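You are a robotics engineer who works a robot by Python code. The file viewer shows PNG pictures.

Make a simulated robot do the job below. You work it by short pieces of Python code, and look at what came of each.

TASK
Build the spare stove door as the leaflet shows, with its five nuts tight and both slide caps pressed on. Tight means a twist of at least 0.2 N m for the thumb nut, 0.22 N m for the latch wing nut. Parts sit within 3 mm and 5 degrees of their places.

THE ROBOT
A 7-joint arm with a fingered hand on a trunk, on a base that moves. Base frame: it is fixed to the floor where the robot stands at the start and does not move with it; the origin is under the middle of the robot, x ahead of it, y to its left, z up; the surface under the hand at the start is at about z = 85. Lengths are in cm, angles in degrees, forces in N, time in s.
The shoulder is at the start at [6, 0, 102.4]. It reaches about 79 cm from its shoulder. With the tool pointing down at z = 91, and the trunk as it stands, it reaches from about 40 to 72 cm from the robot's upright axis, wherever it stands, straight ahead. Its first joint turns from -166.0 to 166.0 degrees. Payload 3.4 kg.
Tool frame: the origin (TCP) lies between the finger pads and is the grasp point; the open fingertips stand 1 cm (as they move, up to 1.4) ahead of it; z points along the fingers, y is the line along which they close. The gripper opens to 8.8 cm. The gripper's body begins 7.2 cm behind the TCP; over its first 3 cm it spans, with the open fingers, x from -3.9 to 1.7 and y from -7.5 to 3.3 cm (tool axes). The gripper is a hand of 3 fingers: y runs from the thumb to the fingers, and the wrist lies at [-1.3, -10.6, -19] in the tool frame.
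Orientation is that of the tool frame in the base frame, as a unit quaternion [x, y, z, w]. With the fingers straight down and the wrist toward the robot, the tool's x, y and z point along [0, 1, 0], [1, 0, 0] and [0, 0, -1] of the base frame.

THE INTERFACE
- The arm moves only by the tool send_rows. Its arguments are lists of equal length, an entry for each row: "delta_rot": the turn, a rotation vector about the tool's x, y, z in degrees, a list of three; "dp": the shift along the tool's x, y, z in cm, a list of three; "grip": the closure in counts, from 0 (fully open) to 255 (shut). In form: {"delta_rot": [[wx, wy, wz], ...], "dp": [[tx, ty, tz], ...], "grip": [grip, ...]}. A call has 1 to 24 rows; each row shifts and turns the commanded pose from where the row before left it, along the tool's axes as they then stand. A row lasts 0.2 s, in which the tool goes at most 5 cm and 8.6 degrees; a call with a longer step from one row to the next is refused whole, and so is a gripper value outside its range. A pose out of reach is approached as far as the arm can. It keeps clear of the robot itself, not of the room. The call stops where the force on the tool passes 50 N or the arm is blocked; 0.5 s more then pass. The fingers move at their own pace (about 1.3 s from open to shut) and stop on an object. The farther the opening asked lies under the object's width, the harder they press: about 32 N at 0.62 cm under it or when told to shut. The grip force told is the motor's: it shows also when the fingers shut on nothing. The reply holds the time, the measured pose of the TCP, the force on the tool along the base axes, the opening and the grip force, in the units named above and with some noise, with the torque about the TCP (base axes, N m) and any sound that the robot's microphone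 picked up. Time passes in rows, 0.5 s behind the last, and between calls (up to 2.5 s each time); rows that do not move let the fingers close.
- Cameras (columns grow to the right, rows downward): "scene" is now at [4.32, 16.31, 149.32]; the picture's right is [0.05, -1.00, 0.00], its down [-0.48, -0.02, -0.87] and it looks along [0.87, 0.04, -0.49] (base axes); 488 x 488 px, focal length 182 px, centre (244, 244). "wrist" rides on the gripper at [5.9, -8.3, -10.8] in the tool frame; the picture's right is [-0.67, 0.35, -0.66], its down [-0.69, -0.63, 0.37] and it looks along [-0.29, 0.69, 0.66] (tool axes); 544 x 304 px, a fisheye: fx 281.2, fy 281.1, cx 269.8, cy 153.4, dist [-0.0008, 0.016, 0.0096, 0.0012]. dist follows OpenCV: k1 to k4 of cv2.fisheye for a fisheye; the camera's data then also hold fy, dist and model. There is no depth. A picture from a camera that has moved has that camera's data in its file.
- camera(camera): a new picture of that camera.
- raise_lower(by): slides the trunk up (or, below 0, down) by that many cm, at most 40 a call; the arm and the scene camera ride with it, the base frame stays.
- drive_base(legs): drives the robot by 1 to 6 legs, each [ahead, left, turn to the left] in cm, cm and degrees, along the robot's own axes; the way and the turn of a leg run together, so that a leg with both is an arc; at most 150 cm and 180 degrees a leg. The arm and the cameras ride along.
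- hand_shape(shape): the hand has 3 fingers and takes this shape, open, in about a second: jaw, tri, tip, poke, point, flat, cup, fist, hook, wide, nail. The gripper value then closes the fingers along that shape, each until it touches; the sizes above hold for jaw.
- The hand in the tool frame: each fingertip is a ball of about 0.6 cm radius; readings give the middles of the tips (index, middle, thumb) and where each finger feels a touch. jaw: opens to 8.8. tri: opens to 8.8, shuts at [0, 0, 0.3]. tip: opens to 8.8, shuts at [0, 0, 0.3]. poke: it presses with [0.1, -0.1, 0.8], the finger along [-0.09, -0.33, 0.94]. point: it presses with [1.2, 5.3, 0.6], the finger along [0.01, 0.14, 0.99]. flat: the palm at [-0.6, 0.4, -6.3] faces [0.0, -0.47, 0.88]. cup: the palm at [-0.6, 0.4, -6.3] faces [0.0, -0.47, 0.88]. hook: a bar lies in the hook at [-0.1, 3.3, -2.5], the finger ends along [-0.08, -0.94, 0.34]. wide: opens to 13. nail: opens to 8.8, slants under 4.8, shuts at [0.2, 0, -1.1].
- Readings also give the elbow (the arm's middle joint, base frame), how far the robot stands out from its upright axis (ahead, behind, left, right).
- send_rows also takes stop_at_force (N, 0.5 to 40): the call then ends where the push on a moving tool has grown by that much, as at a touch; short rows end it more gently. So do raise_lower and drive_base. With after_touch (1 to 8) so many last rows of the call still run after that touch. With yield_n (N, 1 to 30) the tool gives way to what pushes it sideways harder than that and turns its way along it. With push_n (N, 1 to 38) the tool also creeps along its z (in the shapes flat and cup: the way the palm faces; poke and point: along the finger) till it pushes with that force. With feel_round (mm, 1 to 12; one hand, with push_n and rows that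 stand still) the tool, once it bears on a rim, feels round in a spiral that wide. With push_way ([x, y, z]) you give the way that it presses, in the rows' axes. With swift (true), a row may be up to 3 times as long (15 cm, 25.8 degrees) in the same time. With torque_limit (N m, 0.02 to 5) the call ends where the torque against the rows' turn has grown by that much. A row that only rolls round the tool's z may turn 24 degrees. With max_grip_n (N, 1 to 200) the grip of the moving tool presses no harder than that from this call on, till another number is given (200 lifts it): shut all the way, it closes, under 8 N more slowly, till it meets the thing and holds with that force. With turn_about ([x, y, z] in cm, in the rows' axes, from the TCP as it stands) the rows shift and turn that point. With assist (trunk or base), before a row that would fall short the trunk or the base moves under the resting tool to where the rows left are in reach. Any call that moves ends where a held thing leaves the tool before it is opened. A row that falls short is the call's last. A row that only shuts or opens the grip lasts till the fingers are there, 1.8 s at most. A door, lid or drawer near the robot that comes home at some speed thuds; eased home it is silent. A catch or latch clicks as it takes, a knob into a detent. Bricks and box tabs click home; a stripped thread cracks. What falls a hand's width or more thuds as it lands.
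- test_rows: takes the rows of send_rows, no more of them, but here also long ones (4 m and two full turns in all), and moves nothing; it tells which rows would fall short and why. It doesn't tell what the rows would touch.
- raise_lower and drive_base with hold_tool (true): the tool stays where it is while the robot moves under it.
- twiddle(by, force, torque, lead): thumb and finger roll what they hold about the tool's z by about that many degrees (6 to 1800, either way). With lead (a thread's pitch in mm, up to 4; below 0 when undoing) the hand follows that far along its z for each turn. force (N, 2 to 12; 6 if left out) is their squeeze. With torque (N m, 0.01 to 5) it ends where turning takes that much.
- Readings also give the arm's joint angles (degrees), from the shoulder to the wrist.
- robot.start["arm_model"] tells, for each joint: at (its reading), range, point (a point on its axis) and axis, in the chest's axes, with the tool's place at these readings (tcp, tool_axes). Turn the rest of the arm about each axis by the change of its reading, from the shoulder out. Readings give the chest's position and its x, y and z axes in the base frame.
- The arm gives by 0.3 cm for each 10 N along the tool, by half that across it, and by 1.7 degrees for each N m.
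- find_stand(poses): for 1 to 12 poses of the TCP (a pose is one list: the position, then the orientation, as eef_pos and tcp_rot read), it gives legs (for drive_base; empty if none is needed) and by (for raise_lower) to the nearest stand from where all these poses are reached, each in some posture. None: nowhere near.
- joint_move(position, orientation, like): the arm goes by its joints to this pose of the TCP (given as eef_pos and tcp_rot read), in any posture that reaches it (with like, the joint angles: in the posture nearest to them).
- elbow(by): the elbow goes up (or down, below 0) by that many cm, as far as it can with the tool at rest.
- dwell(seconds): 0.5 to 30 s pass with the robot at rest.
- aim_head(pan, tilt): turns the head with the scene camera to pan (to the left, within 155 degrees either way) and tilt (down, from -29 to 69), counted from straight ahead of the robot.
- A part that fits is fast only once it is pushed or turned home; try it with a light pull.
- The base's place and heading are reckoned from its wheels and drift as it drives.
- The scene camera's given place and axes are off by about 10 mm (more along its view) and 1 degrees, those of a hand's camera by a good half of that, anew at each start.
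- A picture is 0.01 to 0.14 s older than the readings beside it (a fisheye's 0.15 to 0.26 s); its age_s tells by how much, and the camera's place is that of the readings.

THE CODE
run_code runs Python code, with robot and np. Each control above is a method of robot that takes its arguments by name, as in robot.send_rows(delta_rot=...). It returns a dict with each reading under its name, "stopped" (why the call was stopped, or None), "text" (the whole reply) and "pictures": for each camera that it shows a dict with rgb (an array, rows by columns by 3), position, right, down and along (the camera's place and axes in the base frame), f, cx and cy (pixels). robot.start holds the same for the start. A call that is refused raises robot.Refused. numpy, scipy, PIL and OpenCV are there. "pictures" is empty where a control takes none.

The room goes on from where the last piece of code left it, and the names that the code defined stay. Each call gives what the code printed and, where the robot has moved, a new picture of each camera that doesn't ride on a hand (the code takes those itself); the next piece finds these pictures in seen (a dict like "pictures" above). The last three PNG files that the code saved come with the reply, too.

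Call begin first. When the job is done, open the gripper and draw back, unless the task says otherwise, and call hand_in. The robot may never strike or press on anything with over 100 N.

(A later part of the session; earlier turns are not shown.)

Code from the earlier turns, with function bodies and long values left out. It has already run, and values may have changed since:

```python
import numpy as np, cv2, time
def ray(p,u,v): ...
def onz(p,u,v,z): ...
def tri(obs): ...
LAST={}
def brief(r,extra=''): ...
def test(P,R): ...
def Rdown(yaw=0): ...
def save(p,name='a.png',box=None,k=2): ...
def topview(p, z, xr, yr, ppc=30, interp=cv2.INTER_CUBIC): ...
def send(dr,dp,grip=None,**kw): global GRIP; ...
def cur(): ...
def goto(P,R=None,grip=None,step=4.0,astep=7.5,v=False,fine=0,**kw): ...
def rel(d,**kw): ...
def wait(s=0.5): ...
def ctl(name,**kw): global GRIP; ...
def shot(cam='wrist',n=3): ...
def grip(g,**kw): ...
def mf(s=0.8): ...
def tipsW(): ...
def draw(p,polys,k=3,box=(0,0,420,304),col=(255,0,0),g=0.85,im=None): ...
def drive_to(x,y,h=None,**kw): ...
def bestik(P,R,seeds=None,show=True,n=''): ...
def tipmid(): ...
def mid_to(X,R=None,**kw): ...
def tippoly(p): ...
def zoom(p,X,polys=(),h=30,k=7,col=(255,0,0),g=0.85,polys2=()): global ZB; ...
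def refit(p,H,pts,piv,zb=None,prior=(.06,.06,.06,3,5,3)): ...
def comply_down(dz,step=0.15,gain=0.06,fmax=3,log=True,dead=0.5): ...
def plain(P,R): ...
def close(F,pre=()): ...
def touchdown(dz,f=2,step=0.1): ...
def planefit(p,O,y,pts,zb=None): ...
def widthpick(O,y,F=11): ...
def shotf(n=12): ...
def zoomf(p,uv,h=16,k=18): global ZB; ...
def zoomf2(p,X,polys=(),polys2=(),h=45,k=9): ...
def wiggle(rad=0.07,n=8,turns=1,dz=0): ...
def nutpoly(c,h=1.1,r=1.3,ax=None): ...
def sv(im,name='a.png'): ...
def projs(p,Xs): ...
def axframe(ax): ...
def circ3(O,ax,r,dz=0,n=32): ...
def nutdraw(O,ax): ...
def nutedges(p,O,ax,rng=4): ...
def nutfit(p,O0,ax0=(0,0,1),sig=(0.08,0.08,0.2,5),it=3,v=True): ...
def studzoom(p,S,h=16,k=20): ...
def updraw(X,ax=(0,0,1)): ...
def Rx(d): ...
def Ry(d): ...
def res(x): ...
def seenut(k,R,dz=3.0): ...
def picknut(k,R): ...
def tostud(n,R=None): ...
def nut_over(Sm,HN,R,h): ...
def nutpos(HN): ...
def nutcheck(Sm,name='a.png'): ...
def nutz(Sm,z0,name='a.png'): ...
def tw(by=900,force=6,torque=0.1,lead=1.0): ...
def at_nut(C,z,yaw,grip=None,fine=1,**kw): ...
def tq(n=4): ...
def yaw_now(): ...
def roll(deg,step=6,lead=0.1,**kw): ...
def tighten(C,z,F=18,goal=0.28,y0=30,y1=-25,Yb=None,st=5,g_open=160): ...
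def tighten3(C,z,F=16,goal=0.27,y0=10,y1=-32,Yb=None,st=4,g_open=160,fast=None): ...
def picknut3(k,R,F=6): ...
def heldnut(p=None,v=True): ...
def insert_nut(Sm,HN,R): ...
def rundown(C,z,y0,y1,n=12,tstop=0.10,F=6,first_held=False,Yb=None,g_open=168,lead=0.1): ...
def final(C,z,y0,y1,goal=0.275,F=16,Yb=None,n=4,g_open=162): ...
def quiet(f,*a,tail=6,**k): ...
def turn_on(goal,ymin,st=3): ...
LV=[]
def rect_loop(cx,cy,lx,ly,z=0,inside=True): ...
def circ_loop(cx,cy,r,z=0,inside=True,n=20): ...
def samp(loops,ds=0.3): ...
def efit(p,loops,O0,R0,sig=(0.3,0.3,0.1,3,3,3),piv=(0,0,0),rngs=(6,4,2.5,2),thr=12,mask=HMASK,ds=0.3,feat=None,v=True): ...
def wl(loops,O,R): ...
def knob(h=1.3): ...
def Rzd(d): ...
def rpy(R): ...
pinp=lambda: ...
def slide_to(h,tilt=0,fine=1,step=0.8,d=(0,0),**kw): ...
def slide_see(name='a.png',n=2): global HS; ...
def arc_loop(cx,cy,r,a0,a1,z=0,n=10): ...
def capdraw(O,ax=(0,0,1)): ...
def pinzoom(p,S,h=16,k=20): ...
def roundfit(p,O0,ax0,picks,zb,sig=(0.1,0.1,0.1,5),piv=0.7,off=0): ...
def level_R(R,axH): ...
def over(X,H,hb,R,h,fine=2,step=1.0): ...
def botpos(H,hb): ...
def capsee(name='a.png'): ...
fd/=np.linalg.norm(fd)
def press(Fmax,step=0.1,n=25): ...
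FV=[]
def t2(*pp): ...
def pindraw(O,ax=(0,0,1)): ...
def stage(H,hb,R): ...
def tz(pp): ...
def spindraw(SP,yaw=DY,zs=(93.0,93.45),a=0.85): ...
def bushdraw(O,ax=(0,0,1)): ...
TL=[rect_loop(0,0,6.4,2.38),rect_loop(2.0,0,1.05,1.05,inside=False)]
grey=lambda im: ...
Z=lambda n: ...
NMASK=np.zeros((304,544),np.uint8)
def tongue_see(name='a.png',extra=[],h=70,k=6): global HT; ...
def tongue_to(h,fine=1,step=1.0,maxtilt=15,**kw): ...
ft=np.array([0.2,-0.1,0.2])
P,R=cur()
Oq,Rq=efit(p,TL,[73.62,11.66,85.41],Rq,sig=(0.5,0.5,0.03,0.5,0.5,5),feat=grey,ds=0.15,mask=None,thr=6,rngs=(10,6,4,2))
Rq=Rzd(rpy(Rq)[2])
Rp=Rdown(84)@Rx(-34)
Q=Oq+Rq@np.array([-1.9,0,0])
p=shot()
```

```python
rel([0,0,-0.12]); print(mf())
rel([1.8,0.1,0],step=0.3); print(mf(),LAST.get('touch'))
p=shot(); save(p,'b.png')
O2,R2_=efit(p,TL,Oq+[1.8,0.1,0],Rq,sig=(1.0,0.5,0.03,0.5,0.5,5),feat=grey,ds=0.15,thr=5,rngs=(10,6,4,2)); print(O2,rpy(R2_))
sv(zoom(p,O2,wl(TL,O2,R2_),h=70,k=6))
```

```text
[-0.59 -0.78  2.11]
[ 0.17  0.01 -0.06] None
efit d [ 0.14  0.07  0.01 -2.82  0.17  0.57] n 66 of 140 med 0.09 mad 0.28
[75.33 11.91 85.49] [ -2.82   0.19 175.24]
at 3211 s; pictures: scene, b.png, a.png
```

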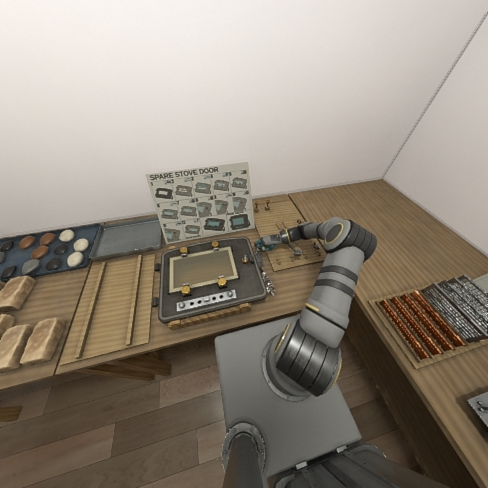

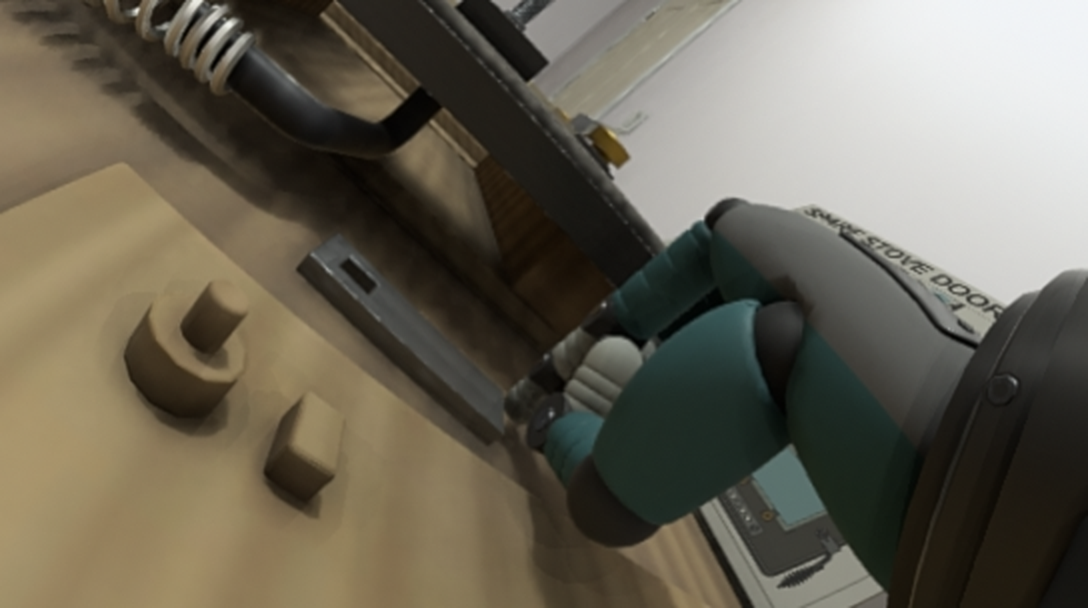

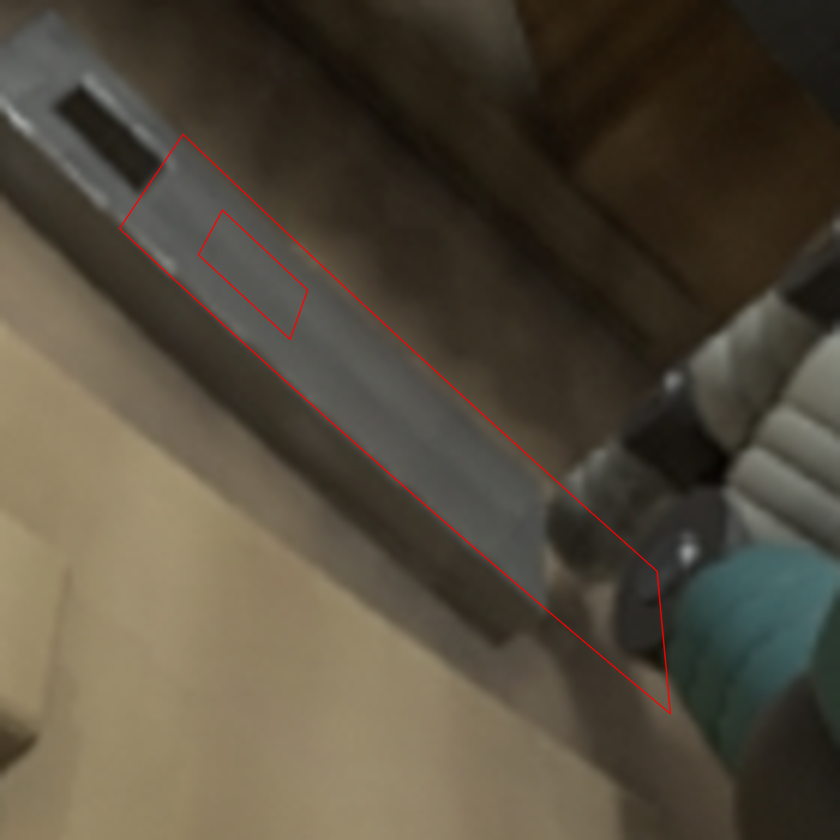

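```python
rel([0,0,1.6],step=0.6)
Rp=Rdown(84)@Rx(-27)
Q=Oq+Rq@np.array([2.0,0,0])
goto(Q+[0,0,2.0]-Rp@ft,Rp,step=1,astep=4,fine=1,stop_at_force=3); wait(0.6)
p=shot(); Oq,Rq=efit(p,TL,Oq,Rq,sig=(0.5,0.5,0.03,0.5,0.5,5),feat=grey,ds=0.15,thr=5,rngs=(10,6,4,2)); Rq=Rzd(rpy(Rq)[2]); print(Oq,rpy(Rq))
sv(zoom(p,Oq,wl(TL,Oq,Rq),h=70,k=6,polys2=tippoly(p)),'c.png')
Q=Oq+Rq@np.array([2.0,0,0]); d=Q-tipsW()[0]; rel([d[0],d[1],-1.0],step=0.5)
touchdown(1.3,2.5,0.1); wait(0.5); print(tipsW()[0],Q,mf(),LAST.get('touch'))
p=shot(); sv(zoom(p,Oq,wl(TL,Oq,Rq),h=70,k=6,polys2=tippoly(p)))
```

```text
efit d [ 0.01  0.01  0.01 -0.48 -0.17 -0.68] n 52 of 140 med 0.12 mad 0.13
[73.658 11.859 85.489] [  0.     0.   173.99]
goto eef_pos=[71.85, 11.95, 86.32] tcp_rot=[0.05, 0.971, 0.234, 0.011] ft_force=[-0.2, -0.2, 1.6] torque=[0.01, 0.02, 0.01] finger_gap=0.0 finger_force=0.0 STOP: stopped in row 7: the force on the tool changed by as much as was asked; the commanded pose now lies on the row's line, as far along as the tool got touch: [[0.19, 0.27, 0.87], -, -] | joints allow a turn about the tool's z of: [360.0, -120.0] | stopped in row 7: the force on the tool changed by as much as was asked; the commanded pose now lies on the row's line, as far along as the tool got
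[71.62 12.23 86.06] [71.669 12.068 85.489] [ 0.18 -0.18  0.96] [[0.15, 0.16, 0.87], None, None]
at 3221 s; pictures: scene, c.png, a.png
```

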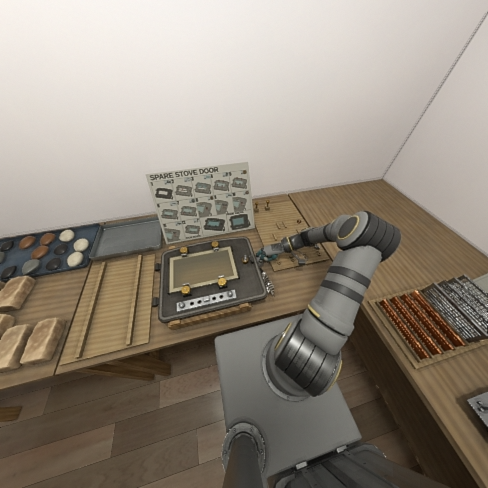

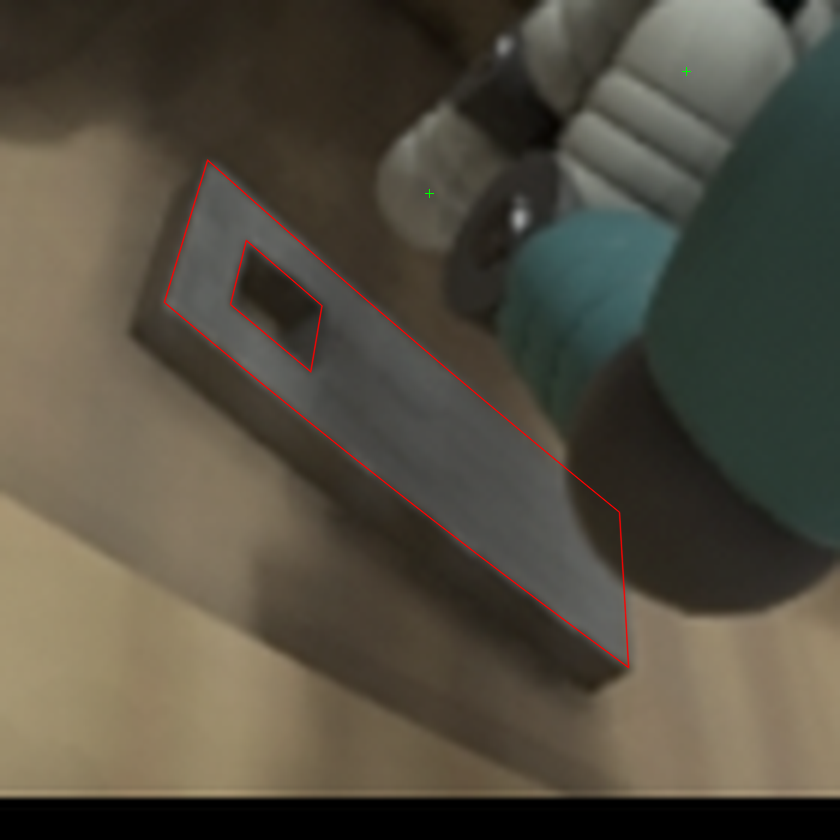

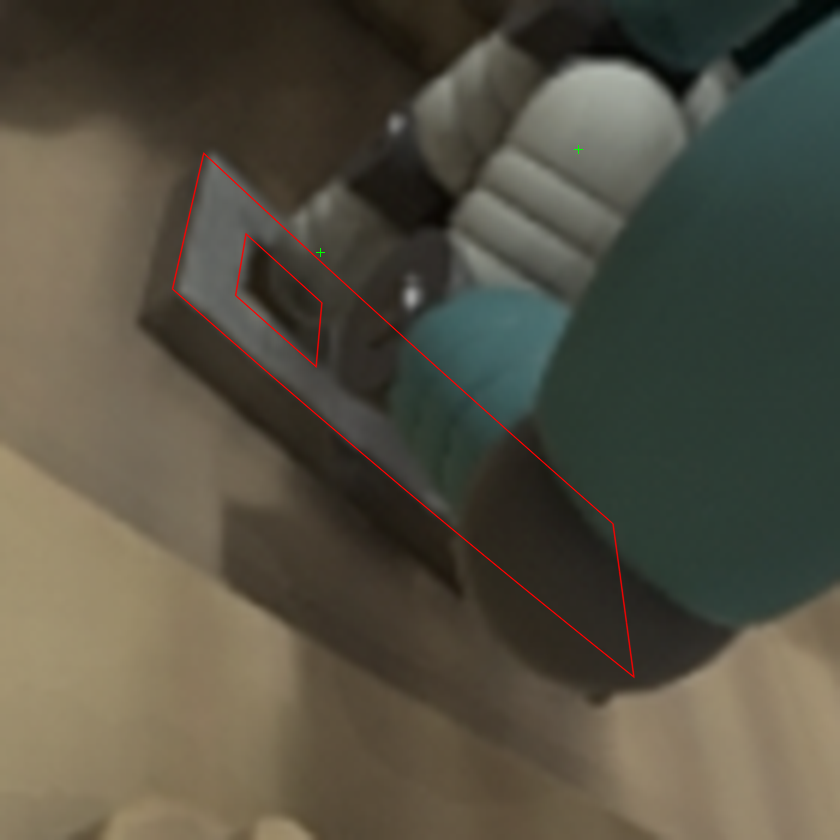

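```python
rel([0,-0.35,0.05],step=0.15); print(mf())
touchdown(0.7,2.5,0.08); wait(0.5); print(tipsW()[0],mf(),LAST.get('touch'))
rel([0.3,-1.0,0],step=0.2); print(mf(),LAST.get('touch'),tipsW()[0])
p=shot(); save(p,'b.png')
```

```text
[-0.03 -0.16 -0.02]
goto eef_pos=[71.78, 11.55, 86.2] tcp_rot=[0.05, 0.971, 0.234, 0.011] ft_force=[-0.3, 0.3, 2.6] torque=[-0.01, 0.0, 0.0] finger_gap=0.0 finger_force=0.1 STOP: stopped in row 5: the force on the tool changed by as much as was asked; the commanded pose now lies on the row's line, as far along as the tool got touch: [[-0.29, 0.36, 0.88], -, -] | joints allow a turn about the tool's z of: [360.0, -120.0] | stopped in row 5: the force on the tool changed by as much as was asked; the commanded pose now lies on the row's line, as far along as the tool got
[71.62 11.79 85.91] [-0.16  0.49  0.42] [[0.19, -0.53, 0.28], None, None]
[-0.12 -0.14  0.13] [[-0.25, 0.05, 0.68], None, None] [72.1  10.79 85.97]
at 3228 s; pictures: scene, b.png
```

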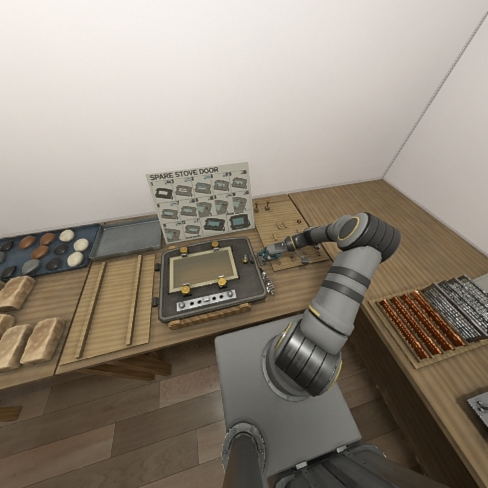

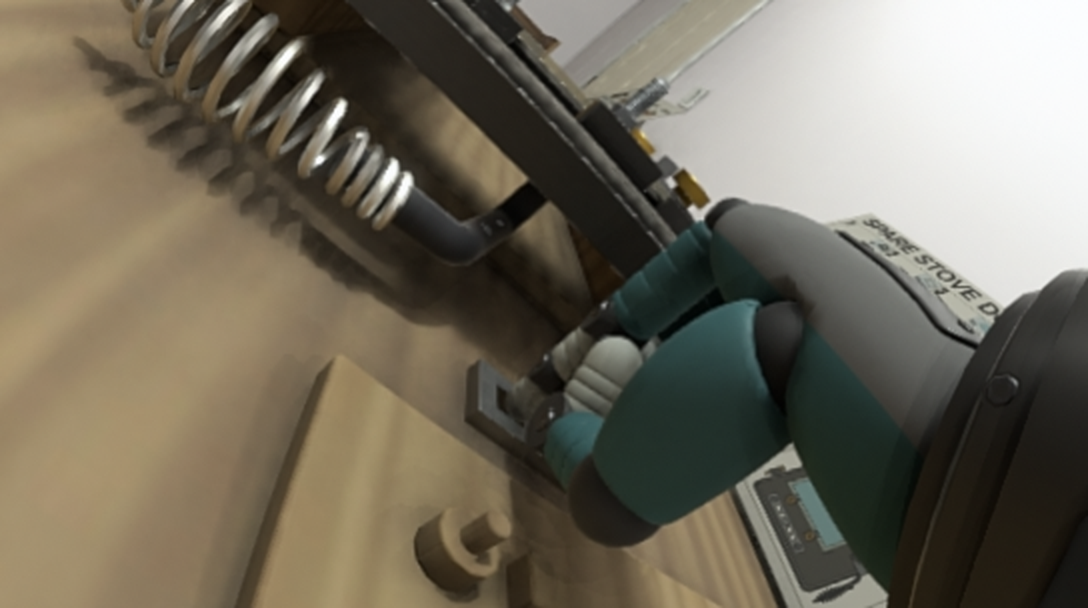

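```python
rel([0,0,-0.12]); print(mf())
rel([0.5,-0.6,0],step=0.2); print(mf())
for i in range(3):
    r=rel([2.0,0,0],step=0.3,stop_at_force=5); f=mf(); print(f,LAST.get('touch'),tipsW()[0])
    if f[2]<0.6: rel([0,0,-0.06])
    if r is not None and LAST['stopped']: break
p=shot(); save(p,'b.png')
```

```text
[0.34 0.62 2.6 ]
[ 0.01 -0.22  0.5 ]
[-0.34 -0.2   0.77] [[-0.01, 0.21, 0.7], None, None] [74.67 10.37 86.08]
[-0.2  -0.46  0.51] [[-0.03, 0.18, 0.73], None, None] [76.66 10.48 86.04]
[-0.53  0.11  1.08] [[-0.02, 0.31, 0.77], None, None] [78.62 10.36 85.9 ]
at 3241 s; pictures: scene, b.png
```

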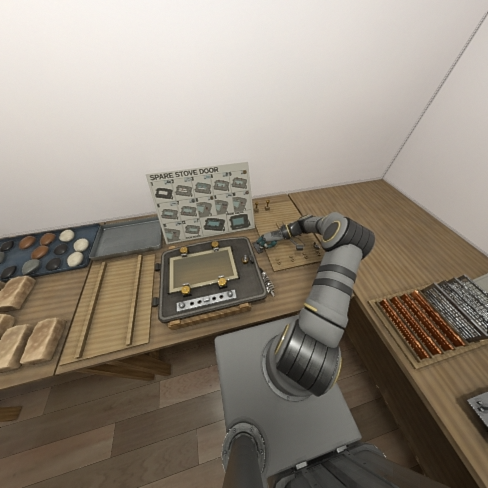

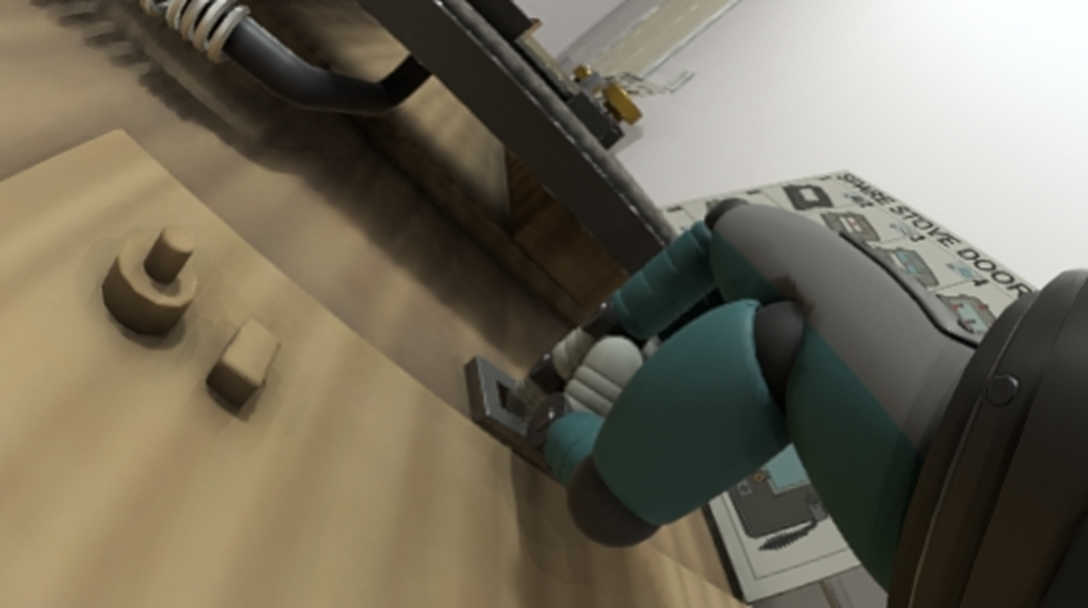

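```python
for i in range(3):
    r=rel([1.7,0.5,0],step=0.3,stop_at_force=5); f=mf(); print(f,tipsW()[0])
    if f[2]<0.6: rel([0,0,-0.06])
    if LAST['stopped']: break
rel([0,0,2],step=0.5); rel([0,0,5])
goto(np.array([88,13,96.]),Rdown(90),fine=1,step=2); wait(0.6)
ctl('hand_shape',shape='nail'); grip(158,max_grip_n=5); wait(0.6)
p=shotf(4); save(p,'b.png')
sv(topview(p,85.4,(76,94),(4,20),ppc=40))
```

```text
[-0.33 -0.22  0.73] [80.32 10.88 85.91]
[-0.54 -0.4   0.64] [82.01 11.39 85.93]
[-0.41 -0.34  1.11] [83.7  11.88 85.93]
at 3257 s; pictures: scene, b.png, a.png
```

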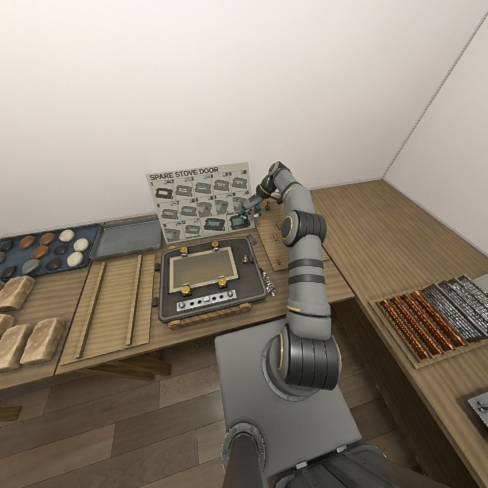

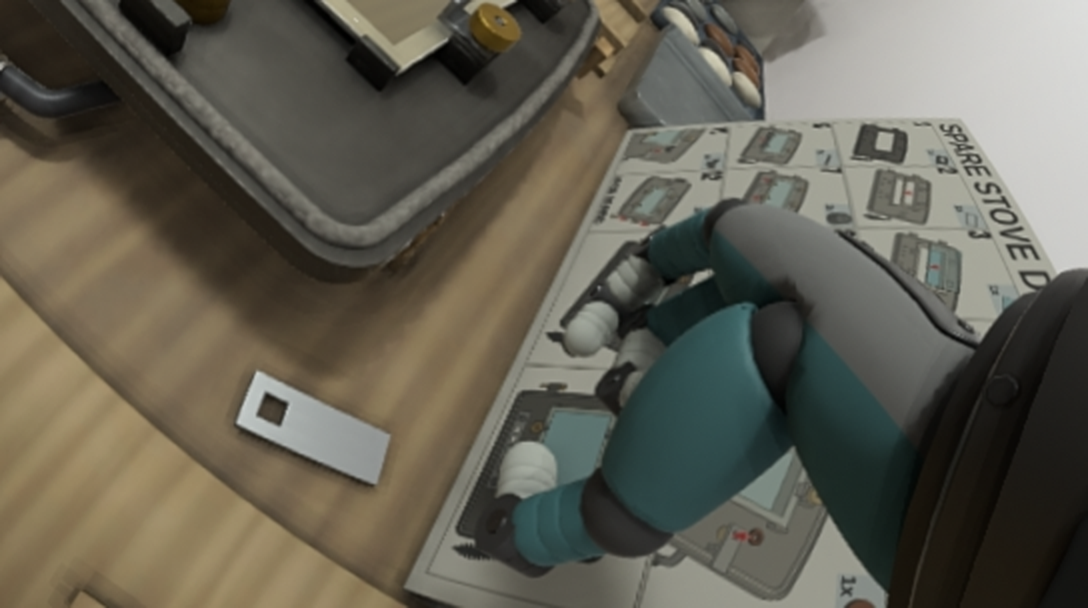

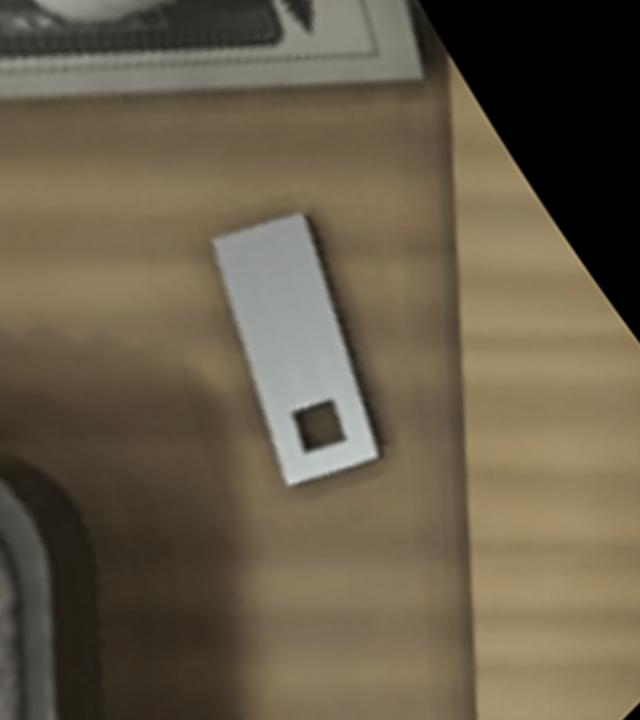

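```python
Oq,Rq=efit(p,TL,[85.3,12.6,85.41],Rzd(197),sig=(0.5,0.5,0.03,0.5,0.5,5),feat=grey,ds=0.15,mask=NMASK); Rq=Rzd(rpy(Rq)[2]); print(Oq,rpy(Rq))
ctl('hand_shape',shape='poke'); wait(0.5)
Rp=Rdown(rpy(Rq)[2]+360-90)@Rx(-20)
nrm=Rp[:,1]*[1,1,0]; nrm/=np.linalg.norm(nrm); print(nrm)
Q=Oq+Rq@np.array([-0.16,0,0])-nrm*2.2
bestik(Q,Rp)
goto(Q+[0,0,6]-Rp@ft,Rp,step=2,astep=6)
goto(Q+[0,0,0.8]-Rp@ft,Rp,step=1.2,fine=1,stop_at_force=3)
touchdown(1.0,1.5,0.1); rel([0,0,0.06]); print(tipsW()[0],mf())
rel(nrm*2.7+[0.5,0,0],step=0.25,stop_at_force=4); print(mf())
rel(-nrm*0.5); rel([0,0,2],step=0.7); rel([0,0,5])
goto(np.array([87.5,14,95.]),Rdown(105),fine=1,step=2)
ctl('hand_shape',shape='nail'); grip(158,max_grip_n=5); wait(0.6)
p=shotf(4); save(p,'b.png')
sv(topview(p,85.4,(76,94),(4,20),ppc=40))
```

```text
efit d [ 0.03 -0.01  0.02 -0.28  0.21  0.05] n 140 of 140 med 0.07 mad 0.11
[85.267 12.603 85.43 ] [   0.      0.   -162.95]
[-0.293  0.956  0.   ]
 [  23.   90.   13.   14.   34.  104. -122.] err 1.23 4.9 elbow [ 60.   5. 105.] wrist [ 89.  -4. 101.]
goto eef_pos=[86.96, 11.79, 93.88] tcp_rot=[-0.072, 0.994, 0.084, -0.011] ft_force=[-0.3, 0.1, 0.1] torque=[0.01, 0.0, -0.04] finger_gap=0.0 finger_force=0.1   out of reach, approached as far as the arm can: row 3 (row 3: the arm is stretched; short by 0.5 cm and 3.0 degrees) | joints allow a turn about the tool's z of: [0.0, 0.0]
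goto eef_pos=[86.85, 11.7, 93.53] tcp_rot=[-0.077, 0.993, 0.088, -0.011] ft_force=[0.0, -0.5, -0.2] torque=[0.01, 0.01, 0.0] finger_gap=0.0 finger_force=0.0   out of reach, approached as far as the arm can: row 1 (row 1: the arm is stretched; short by 0.7 cm and 1.0 degrees) | joints allow a turn about the tool's z of: [0.0, 0.0]
[86.76 11.75 92.16] [ 0.13  0.24 -0.05]
[-0.22 -0.06 -0.36]
at 3278 s; pictures: scene, b.png, a.png
```

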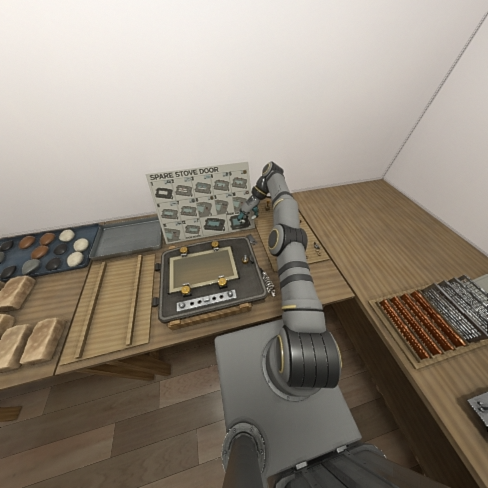

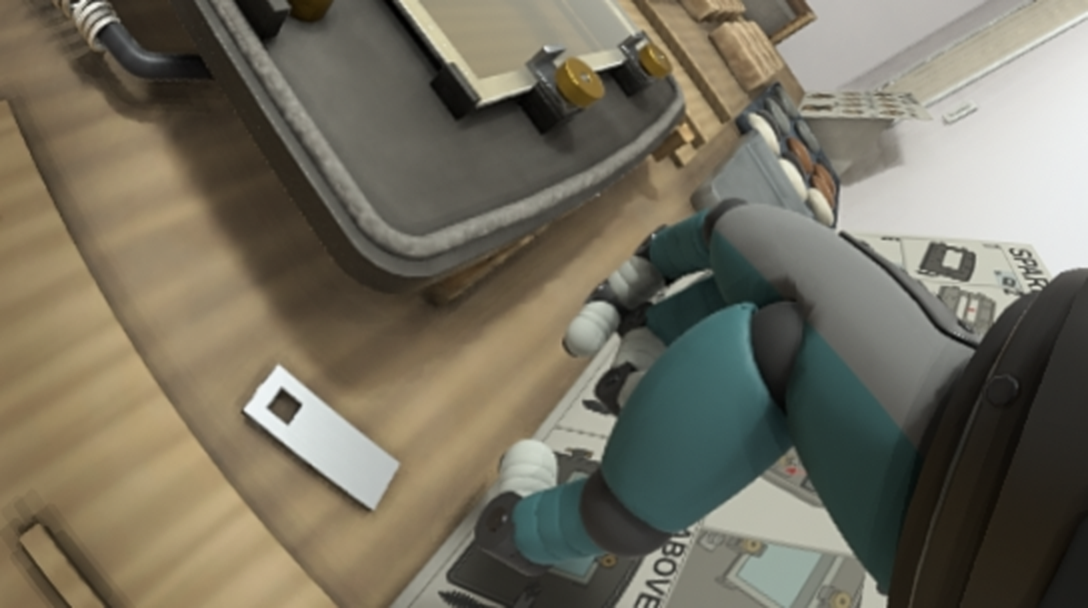

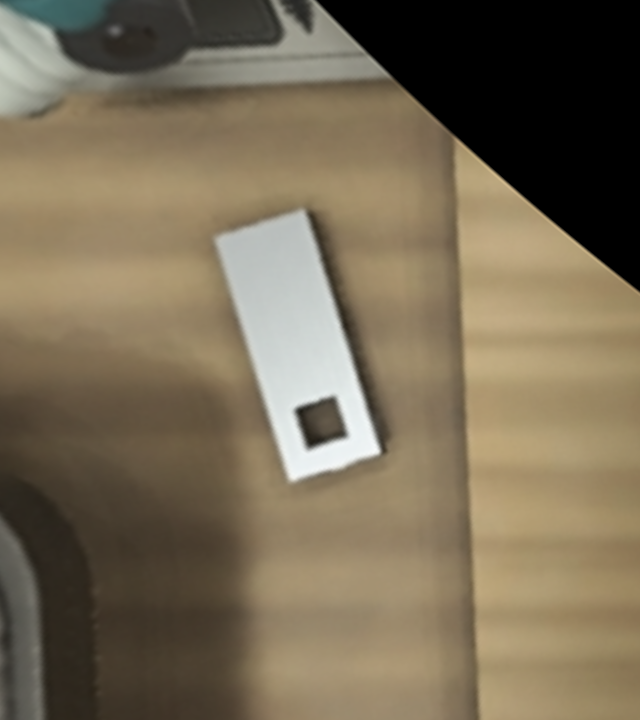

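```python
ctl('hand_shape',shape='poke'); wait(0.5)
Rp=Rdown(88)@Rx(-14)
Q=Oq+Rq@np.array([-0.16,0,0])-nrm*2.2
q=bestik(Q+[0,0,0.5],Rp)
goto(Q+[0,0,6]-Rp@ft,Rp,step=2,astep=6)
if 'short' not in LAST['text']:
    goto(Q+[0,0,0.8]-Rp@ft,Rp,step=1.2,fine=1,stop_at_force=3)
    touchdown(1.0,1.5,0.1); rel([0,0,0.06]); print(tipsW()[0],mf())
    rel(nrm*2.7+[0.4,0,0],step=0.25,stop_at_force=4); print(mf())
    rel(-nrm*0.5); rel([0,0,2],step=0.7); rel([0,0,5])
goto(np.array([87.5,14,95.]),Rdown(95),fine=1,step=2)
ctl('hand_shape',shape='nail'); grip(158,max_grip_n=5); wait(0.6)
p=shotf(4); save(p,'b.png')
sv(topview(p,85.4,(76,94),(4,20),ppc=40))
```

```text
[  20.   70.   -5.   48.   52.   86. -123.] err 0.0 0.0 elbow [ 60.   6. 113.] wrist [ 87.  -4. 102.]
goto eef_pos=[86.2, 10.64, 85.86] tcp_rot=[0.016, 0.993, 0.121, 0.005] ft_force=[-0.5, -0.2, 2.2] torque=[0.02, 0.01, -0.01] finger_gap=0.0 finger_force=0.0 STOP: stopped in row 9: the force on the tool changed by as much as was asked; the commanded pose now lies on the row's line, as far along as the tool got touch: [[0.4, 0.18, 0.94], -, -] | joints allow a turn about the tool's z of: [220.0, -10.0] | stopped in row 9: the force on the tool changed by as much as was asked; the commanded pose now lies on the row's line, as far along as the tool got
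[85.99 10.82 85.64] [-0.16 -0.12  0.23]
[-0.13  0.13  0.91]
at 3301 s; pictures: scene, b.png, a.png
```

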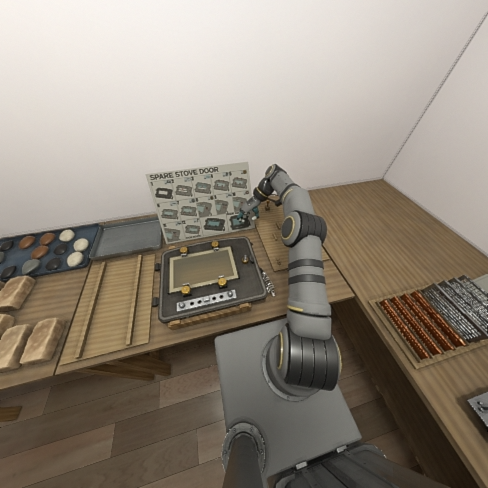

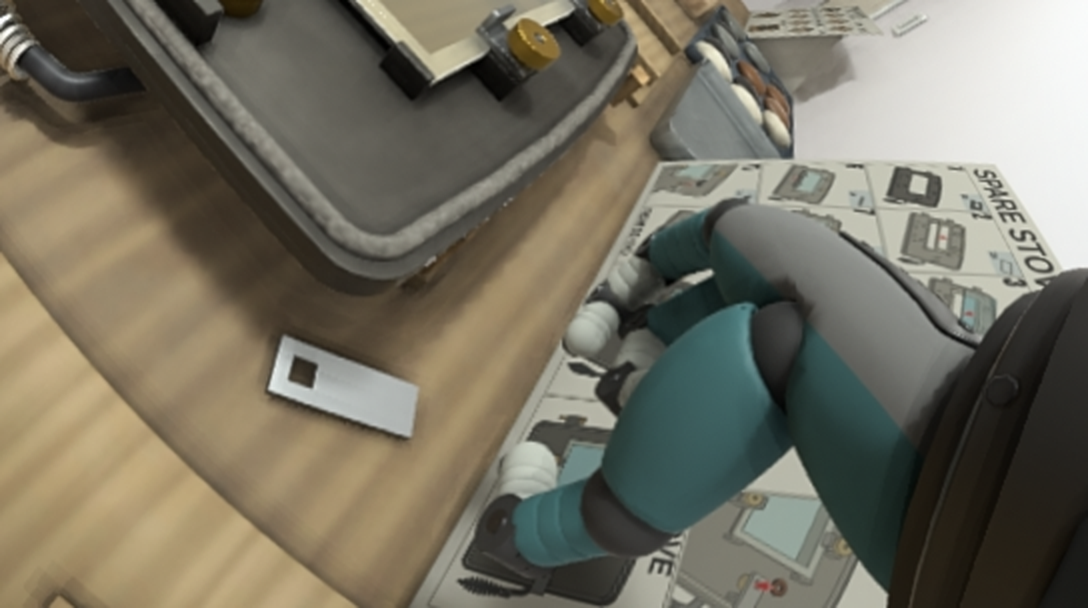

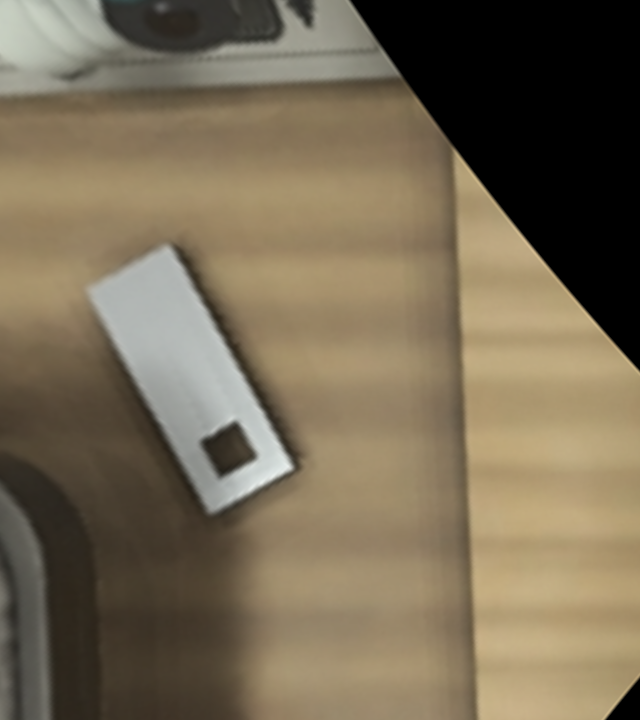

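```python
Oq,Rq=efit(p,TL,[84.55,15.2,85.41],Rzd(208.5),sig=(0.5,0.5,0.03,0.5,0.5,5),feat=grey,ds=0.15,mask=NMASK); Rq=Rzd(rpy(Rq)[2]); print(Oq,rpy(Rq))
for uv in [(345,268),(385,278),(420,262),(470,232),(540,180)]: print(onz(p,uv[0]/2,uv[1]/2,91.55).round(2))
# finger outline on the tool's y-z plane
P,R=cur()
def ontool(p,uv,x=0.1):
    o=ray(p,uv[0]/2,uv[1]/2); d=o[1] if isinstance(o,tuple) else o
    C0=R.T@(np.array(p['position'])-P); d=R.T@d; t=(x-C0[0])/d[0]; return (C0+t*d).round(2)
for nm,uv in [('tip',(592,328)),('j1',(607,293)),('j2',(655,240)),('j3',(725,215)),('thumb tip',(528,468)),('thumb j',(500,532))]: print(nm,ontool(p,uv))
q=FV[1]
print([onz(q,u/2,v/2,86.8).round(2) for u,v in [(393,541),(476,558)]])
sv(topview(LV[2],86.8,(88,97),(-10,1),ppc=60))
```

```text
efit d [ 0.02 -0.04  0.03 -0.73  0.25  0.39] n 140 of 140 med 0.08 mad 0.12
[84.513 15.231 85.44 ] [   0.      0.   -151.12]
[81.21 14.95 91.55]
[82.3  15.87 91.55]
[82.7  17.46 91.55]
[83.14 20.34 91.55]
[83.57 26.16 91.55]
tip [ 0.1   2.44 -1.39]
j1 [ 0.1   4.08 -1.37]
j2 [ 0.1   5.93 -2.8 ]
j3 [ 0.1   5.   -5.62]
thumb tip [ 0.1  -2.48 -1.36]
thumb j [ 0.1  -4.25 -1.43]
[array([92.82, -1.74, 86.8 ]), array([92.95, -5.01, 86.8 ])]
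at 3301 s; pictures: a.png
```

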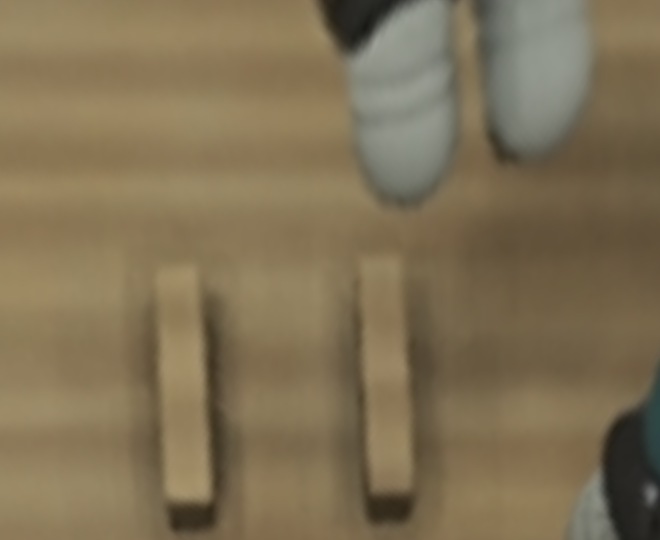

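```python
ctl('hand_shape',shape='tip'); grip(160,max_grip_n=3)
Rg=Rdown(106)@Rx(-3)
Q=Oq+Rq@np.array([-2.1,0,0])
bestik(Q+[0,0,0.6],Rg)
goto(Q+[0,0,7],Rg,step=2)
mid_to(Q+[0,0,0.9],Rg,step=1.0,fine=1,stop_at_force=2.5); print(LAST['stopped'],tipsW())
touchdown(0.9,1.5,0.1); wait(0.5); print(tipsW(),mf())
close(3)
p=shot(); P,R=cur(); O,R_=efit(p,TL,Oq,Rq,sig=(0.3,0.3,0.03,0.5,0.5,8),feat=grey,ds=0.15,thr=6); print(O,rpy(R_))
sv(zoom(p,O,wl(TL,O,R_),h=80,k=5,polys2=tippoly(p)))
HT=(R.T@(O-P),R.T@R_)
```

```text
[  15.   73.   10.   38.   27.   87. -119.] err 0.0 0.0 elbow [ 61.   9. 112.] wrist [ 91.   5. 104.]
None [[85.74 18.4  86.41]
 [87.1  15.94 90.56]
 [86.97 14.14 86.21]]
goto eef_pos=[86.32, 16.29, 86.2] tcp_rot=[-0.138, 0.99, 0.027, -0.001] ft_force=[-0.5, -0.7, 1.4] torque=[-0.05, 0.0, -0.03] finger_gap=3.29 finger_force=0.2 STOP: stopped in row 8: the force on the tool changed by as much as was asked; the commanded pose now lies on the row's line, as far along as the tool got touch: [-, -, [0.35, -2.64, 1.03]] | joints allow a turn about the tool's z of: [230.0, 0.0] | stopped in row 8: the force on the tool changed by as much as was asked; the commanded pose now lies on the row's line, as far along as the tool got
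[[85.71 18.43 85.99]
 [87.05 15.96 90.14]
 [86.92 14.14 85.78]] [-0.16  0.31  1.56]
 eef_pos=[86.32, 16.16, 86.23] tcp_rot=[-0.138, 0.99, 0.027, -0.002] ft_force=[-0.8, 0.0, 2.7] torque=[0.02, 0.04, -0.02] finger_gap=1.56 finger_force=2.8   mean force: [-0.36, -0.13, 2.68] | touch: [[-0.08, 1.0, 0.69], -, [0.02, -1.3, 0.55]]
efit d [-0.01 -0.04  0.02 -0.72 -0.16  0.46] n 97 of 140 med -0.02 mad 0.1
[84.498 15.272 85.458] [  -0.73   -0.16 -150.66]
at 3314 s; pictures: scene, a.png
```

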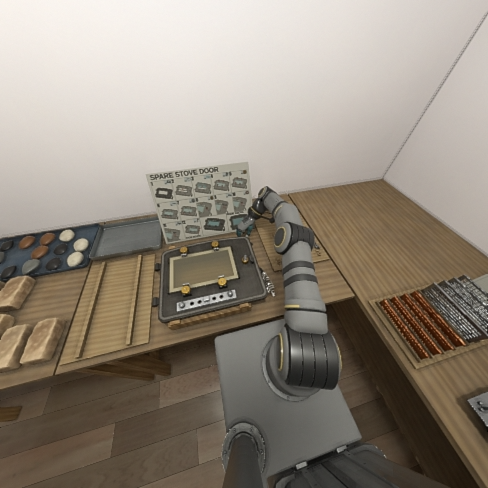

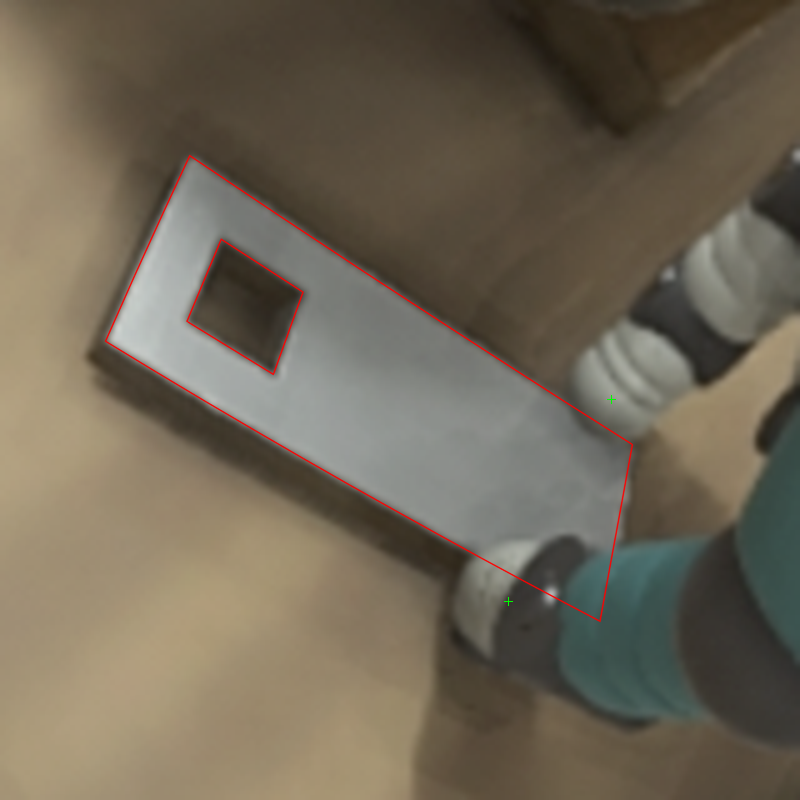

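```python
import inspect
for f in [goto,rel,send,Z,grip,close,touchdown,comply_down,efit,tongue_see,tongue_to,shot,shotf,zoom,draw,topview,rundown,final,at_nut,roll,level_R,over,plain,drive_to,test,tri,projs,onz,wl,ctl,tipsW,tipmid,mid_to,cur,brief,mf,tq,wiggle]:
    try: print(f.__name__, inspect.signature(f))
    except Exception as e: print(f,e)
P,R=cur(); print(P,rpy(R)); print(LAST['text'])
p=shot('wrist') if 'camera' in str(inspect.signature(shot)) else shot()
save(p,'a.png')
```

```text
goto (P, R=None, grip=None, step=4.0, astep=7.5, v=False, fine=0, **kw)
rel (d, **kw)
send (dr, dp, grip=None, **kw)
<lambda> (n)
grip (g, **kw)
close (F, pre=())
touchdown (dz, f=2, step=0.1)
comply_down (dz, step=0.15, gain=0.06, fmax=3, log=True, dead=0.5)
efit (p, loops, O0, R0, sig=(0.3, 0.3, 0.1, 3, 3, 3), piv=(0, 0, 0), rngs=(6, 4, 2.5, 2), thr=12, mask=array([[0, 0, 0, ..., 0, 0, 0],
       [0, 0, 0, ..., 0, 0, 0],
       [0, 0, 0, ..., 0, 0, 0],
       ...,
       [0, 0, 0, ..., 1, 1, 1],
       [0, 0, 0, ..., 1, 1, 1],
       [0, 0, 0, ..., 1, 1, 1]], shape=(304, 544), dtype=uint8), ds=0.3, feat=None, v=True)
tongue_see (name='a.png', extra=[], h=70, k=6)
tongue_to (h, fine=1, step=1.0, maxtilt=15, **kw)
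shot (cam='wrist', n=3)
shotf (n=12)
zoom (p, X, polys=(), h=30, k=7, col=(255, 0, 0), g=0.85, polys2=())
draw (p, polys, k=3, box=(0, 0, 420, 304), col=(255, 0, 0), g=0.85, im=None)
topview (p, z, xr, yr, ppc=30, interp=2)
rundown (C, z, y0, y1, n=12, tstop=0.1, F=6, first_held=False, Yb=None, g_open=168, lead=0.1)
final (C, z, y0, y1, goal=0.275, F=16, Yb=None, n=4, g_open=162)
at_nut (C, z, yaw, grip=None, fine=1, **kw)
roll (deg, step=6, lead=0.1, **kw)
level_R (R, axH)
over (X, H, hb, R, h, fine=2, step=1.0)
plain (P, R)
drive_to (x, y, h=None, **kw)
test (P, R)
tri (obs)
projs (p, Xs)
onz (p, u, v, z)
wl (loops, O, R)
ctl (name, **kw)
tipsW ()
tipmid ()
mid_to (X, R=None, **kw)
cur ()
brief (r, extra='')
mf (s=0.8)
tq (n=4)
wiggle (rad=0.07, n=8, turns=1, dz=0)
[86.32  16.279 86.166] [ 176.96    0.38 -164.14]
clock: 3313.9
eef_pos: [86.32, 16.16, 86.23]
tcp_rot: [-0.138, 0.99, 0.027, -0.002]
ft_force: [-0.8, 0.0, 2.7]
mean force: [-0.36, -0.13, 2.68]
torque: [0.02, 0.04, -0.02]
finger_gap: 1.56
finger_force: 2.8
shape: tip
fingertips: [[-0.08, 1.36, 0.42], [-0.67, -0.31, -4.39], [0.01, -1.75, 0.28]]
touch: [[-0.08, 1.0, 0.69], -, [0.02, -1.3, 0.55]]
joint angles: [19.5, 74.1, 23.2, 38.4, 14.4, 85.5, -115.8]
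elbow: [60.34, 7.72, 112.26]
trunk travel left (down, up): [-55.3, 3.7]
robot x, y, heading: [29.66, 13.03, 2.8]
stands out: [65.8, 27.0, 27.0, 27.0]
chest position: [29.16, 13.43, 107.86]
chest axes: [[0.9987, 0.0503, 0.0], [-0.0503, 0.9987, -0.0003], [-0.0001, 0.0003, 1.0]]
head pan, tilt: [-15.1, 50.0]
at 3314 s; pictures: a.png
```

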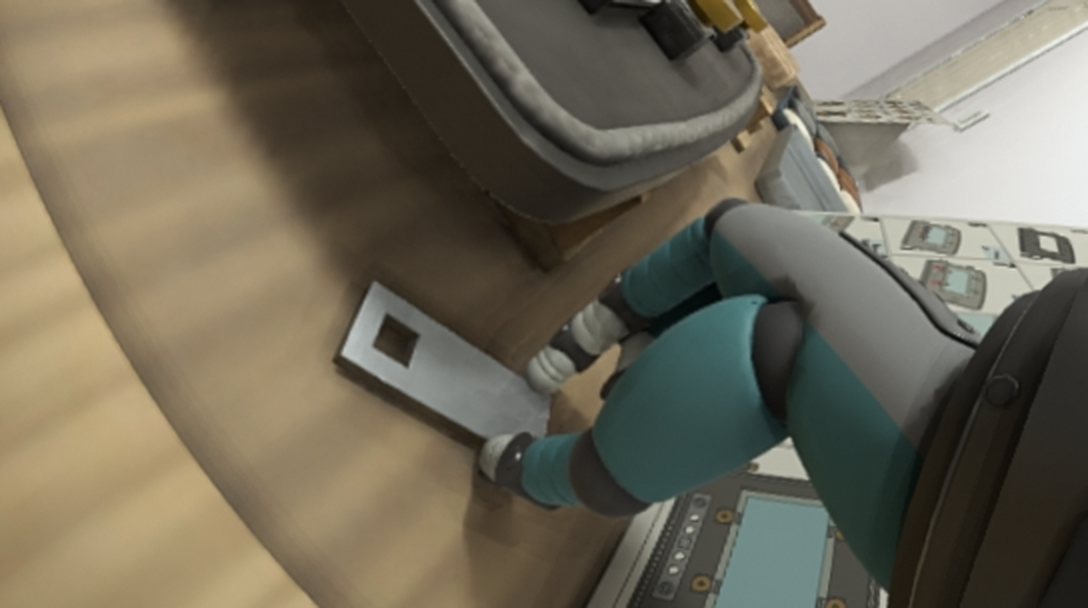

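```python
P,R=cur(); Rt=Rdown(77)@Rx(-3)
Pt=np.array([87.2,15,0])-Rt@HT[0]; Pt[2]=86.25
print(Pt); 
r=goto([P[0],P[1],86.25],R); brief(r)
r=goto(Pt,Rt,step=0.5,astep=4); brief(r)
p,O,R_=tongue_see(h=110,k=4); save(p,'b.png')
```

```text
[89.286 15.002 86.25 ]
 eef_pos=[86.32, 16.16, 86.24] tcp_rot=[-0.138, 0.99, 0.027, -0.002] ft_force=[0.6, -0.3, 2.0] torque=[0.02, 0.01, 0.03] finger_gap=1.55 finger_force=3.2   touch: [[-0.15, 1.15, 0.71], -, [-0.03, -1.28, 0.57]] | joints allow a turn about the tool's z of: [230.0, 0.0]
 eef_pos=[89.14, 15.01, 86.57] tcp_rot=[0.109, 0.994, 0.024, 0.0] ft_force=[-1.0, 1.4, 3.7] torque=[0.01, 0.0, -0.02] finger_gap=1.42 finger_force=2.4   touch: [[-0.3, 1.12, 0.91], -, [0.11, -1.24, 0.87]] | joints allow a turn about the tool's z of: [180.0, -10.0]
efit d [ 0.32 -0.13 -0.06  0.71  0.13 -4.11] n 113 of 140 med -0.04 mad 0.12
[86.74 15.08 85.7 ] [  0.12  -0.71 176.7 ] 1.42 2.4 [[-0.3, 1.12, 0.91], None, [0.11, -1.24, 0.87]]
at 3316 s; pictures: scene, a.png, b.png
```

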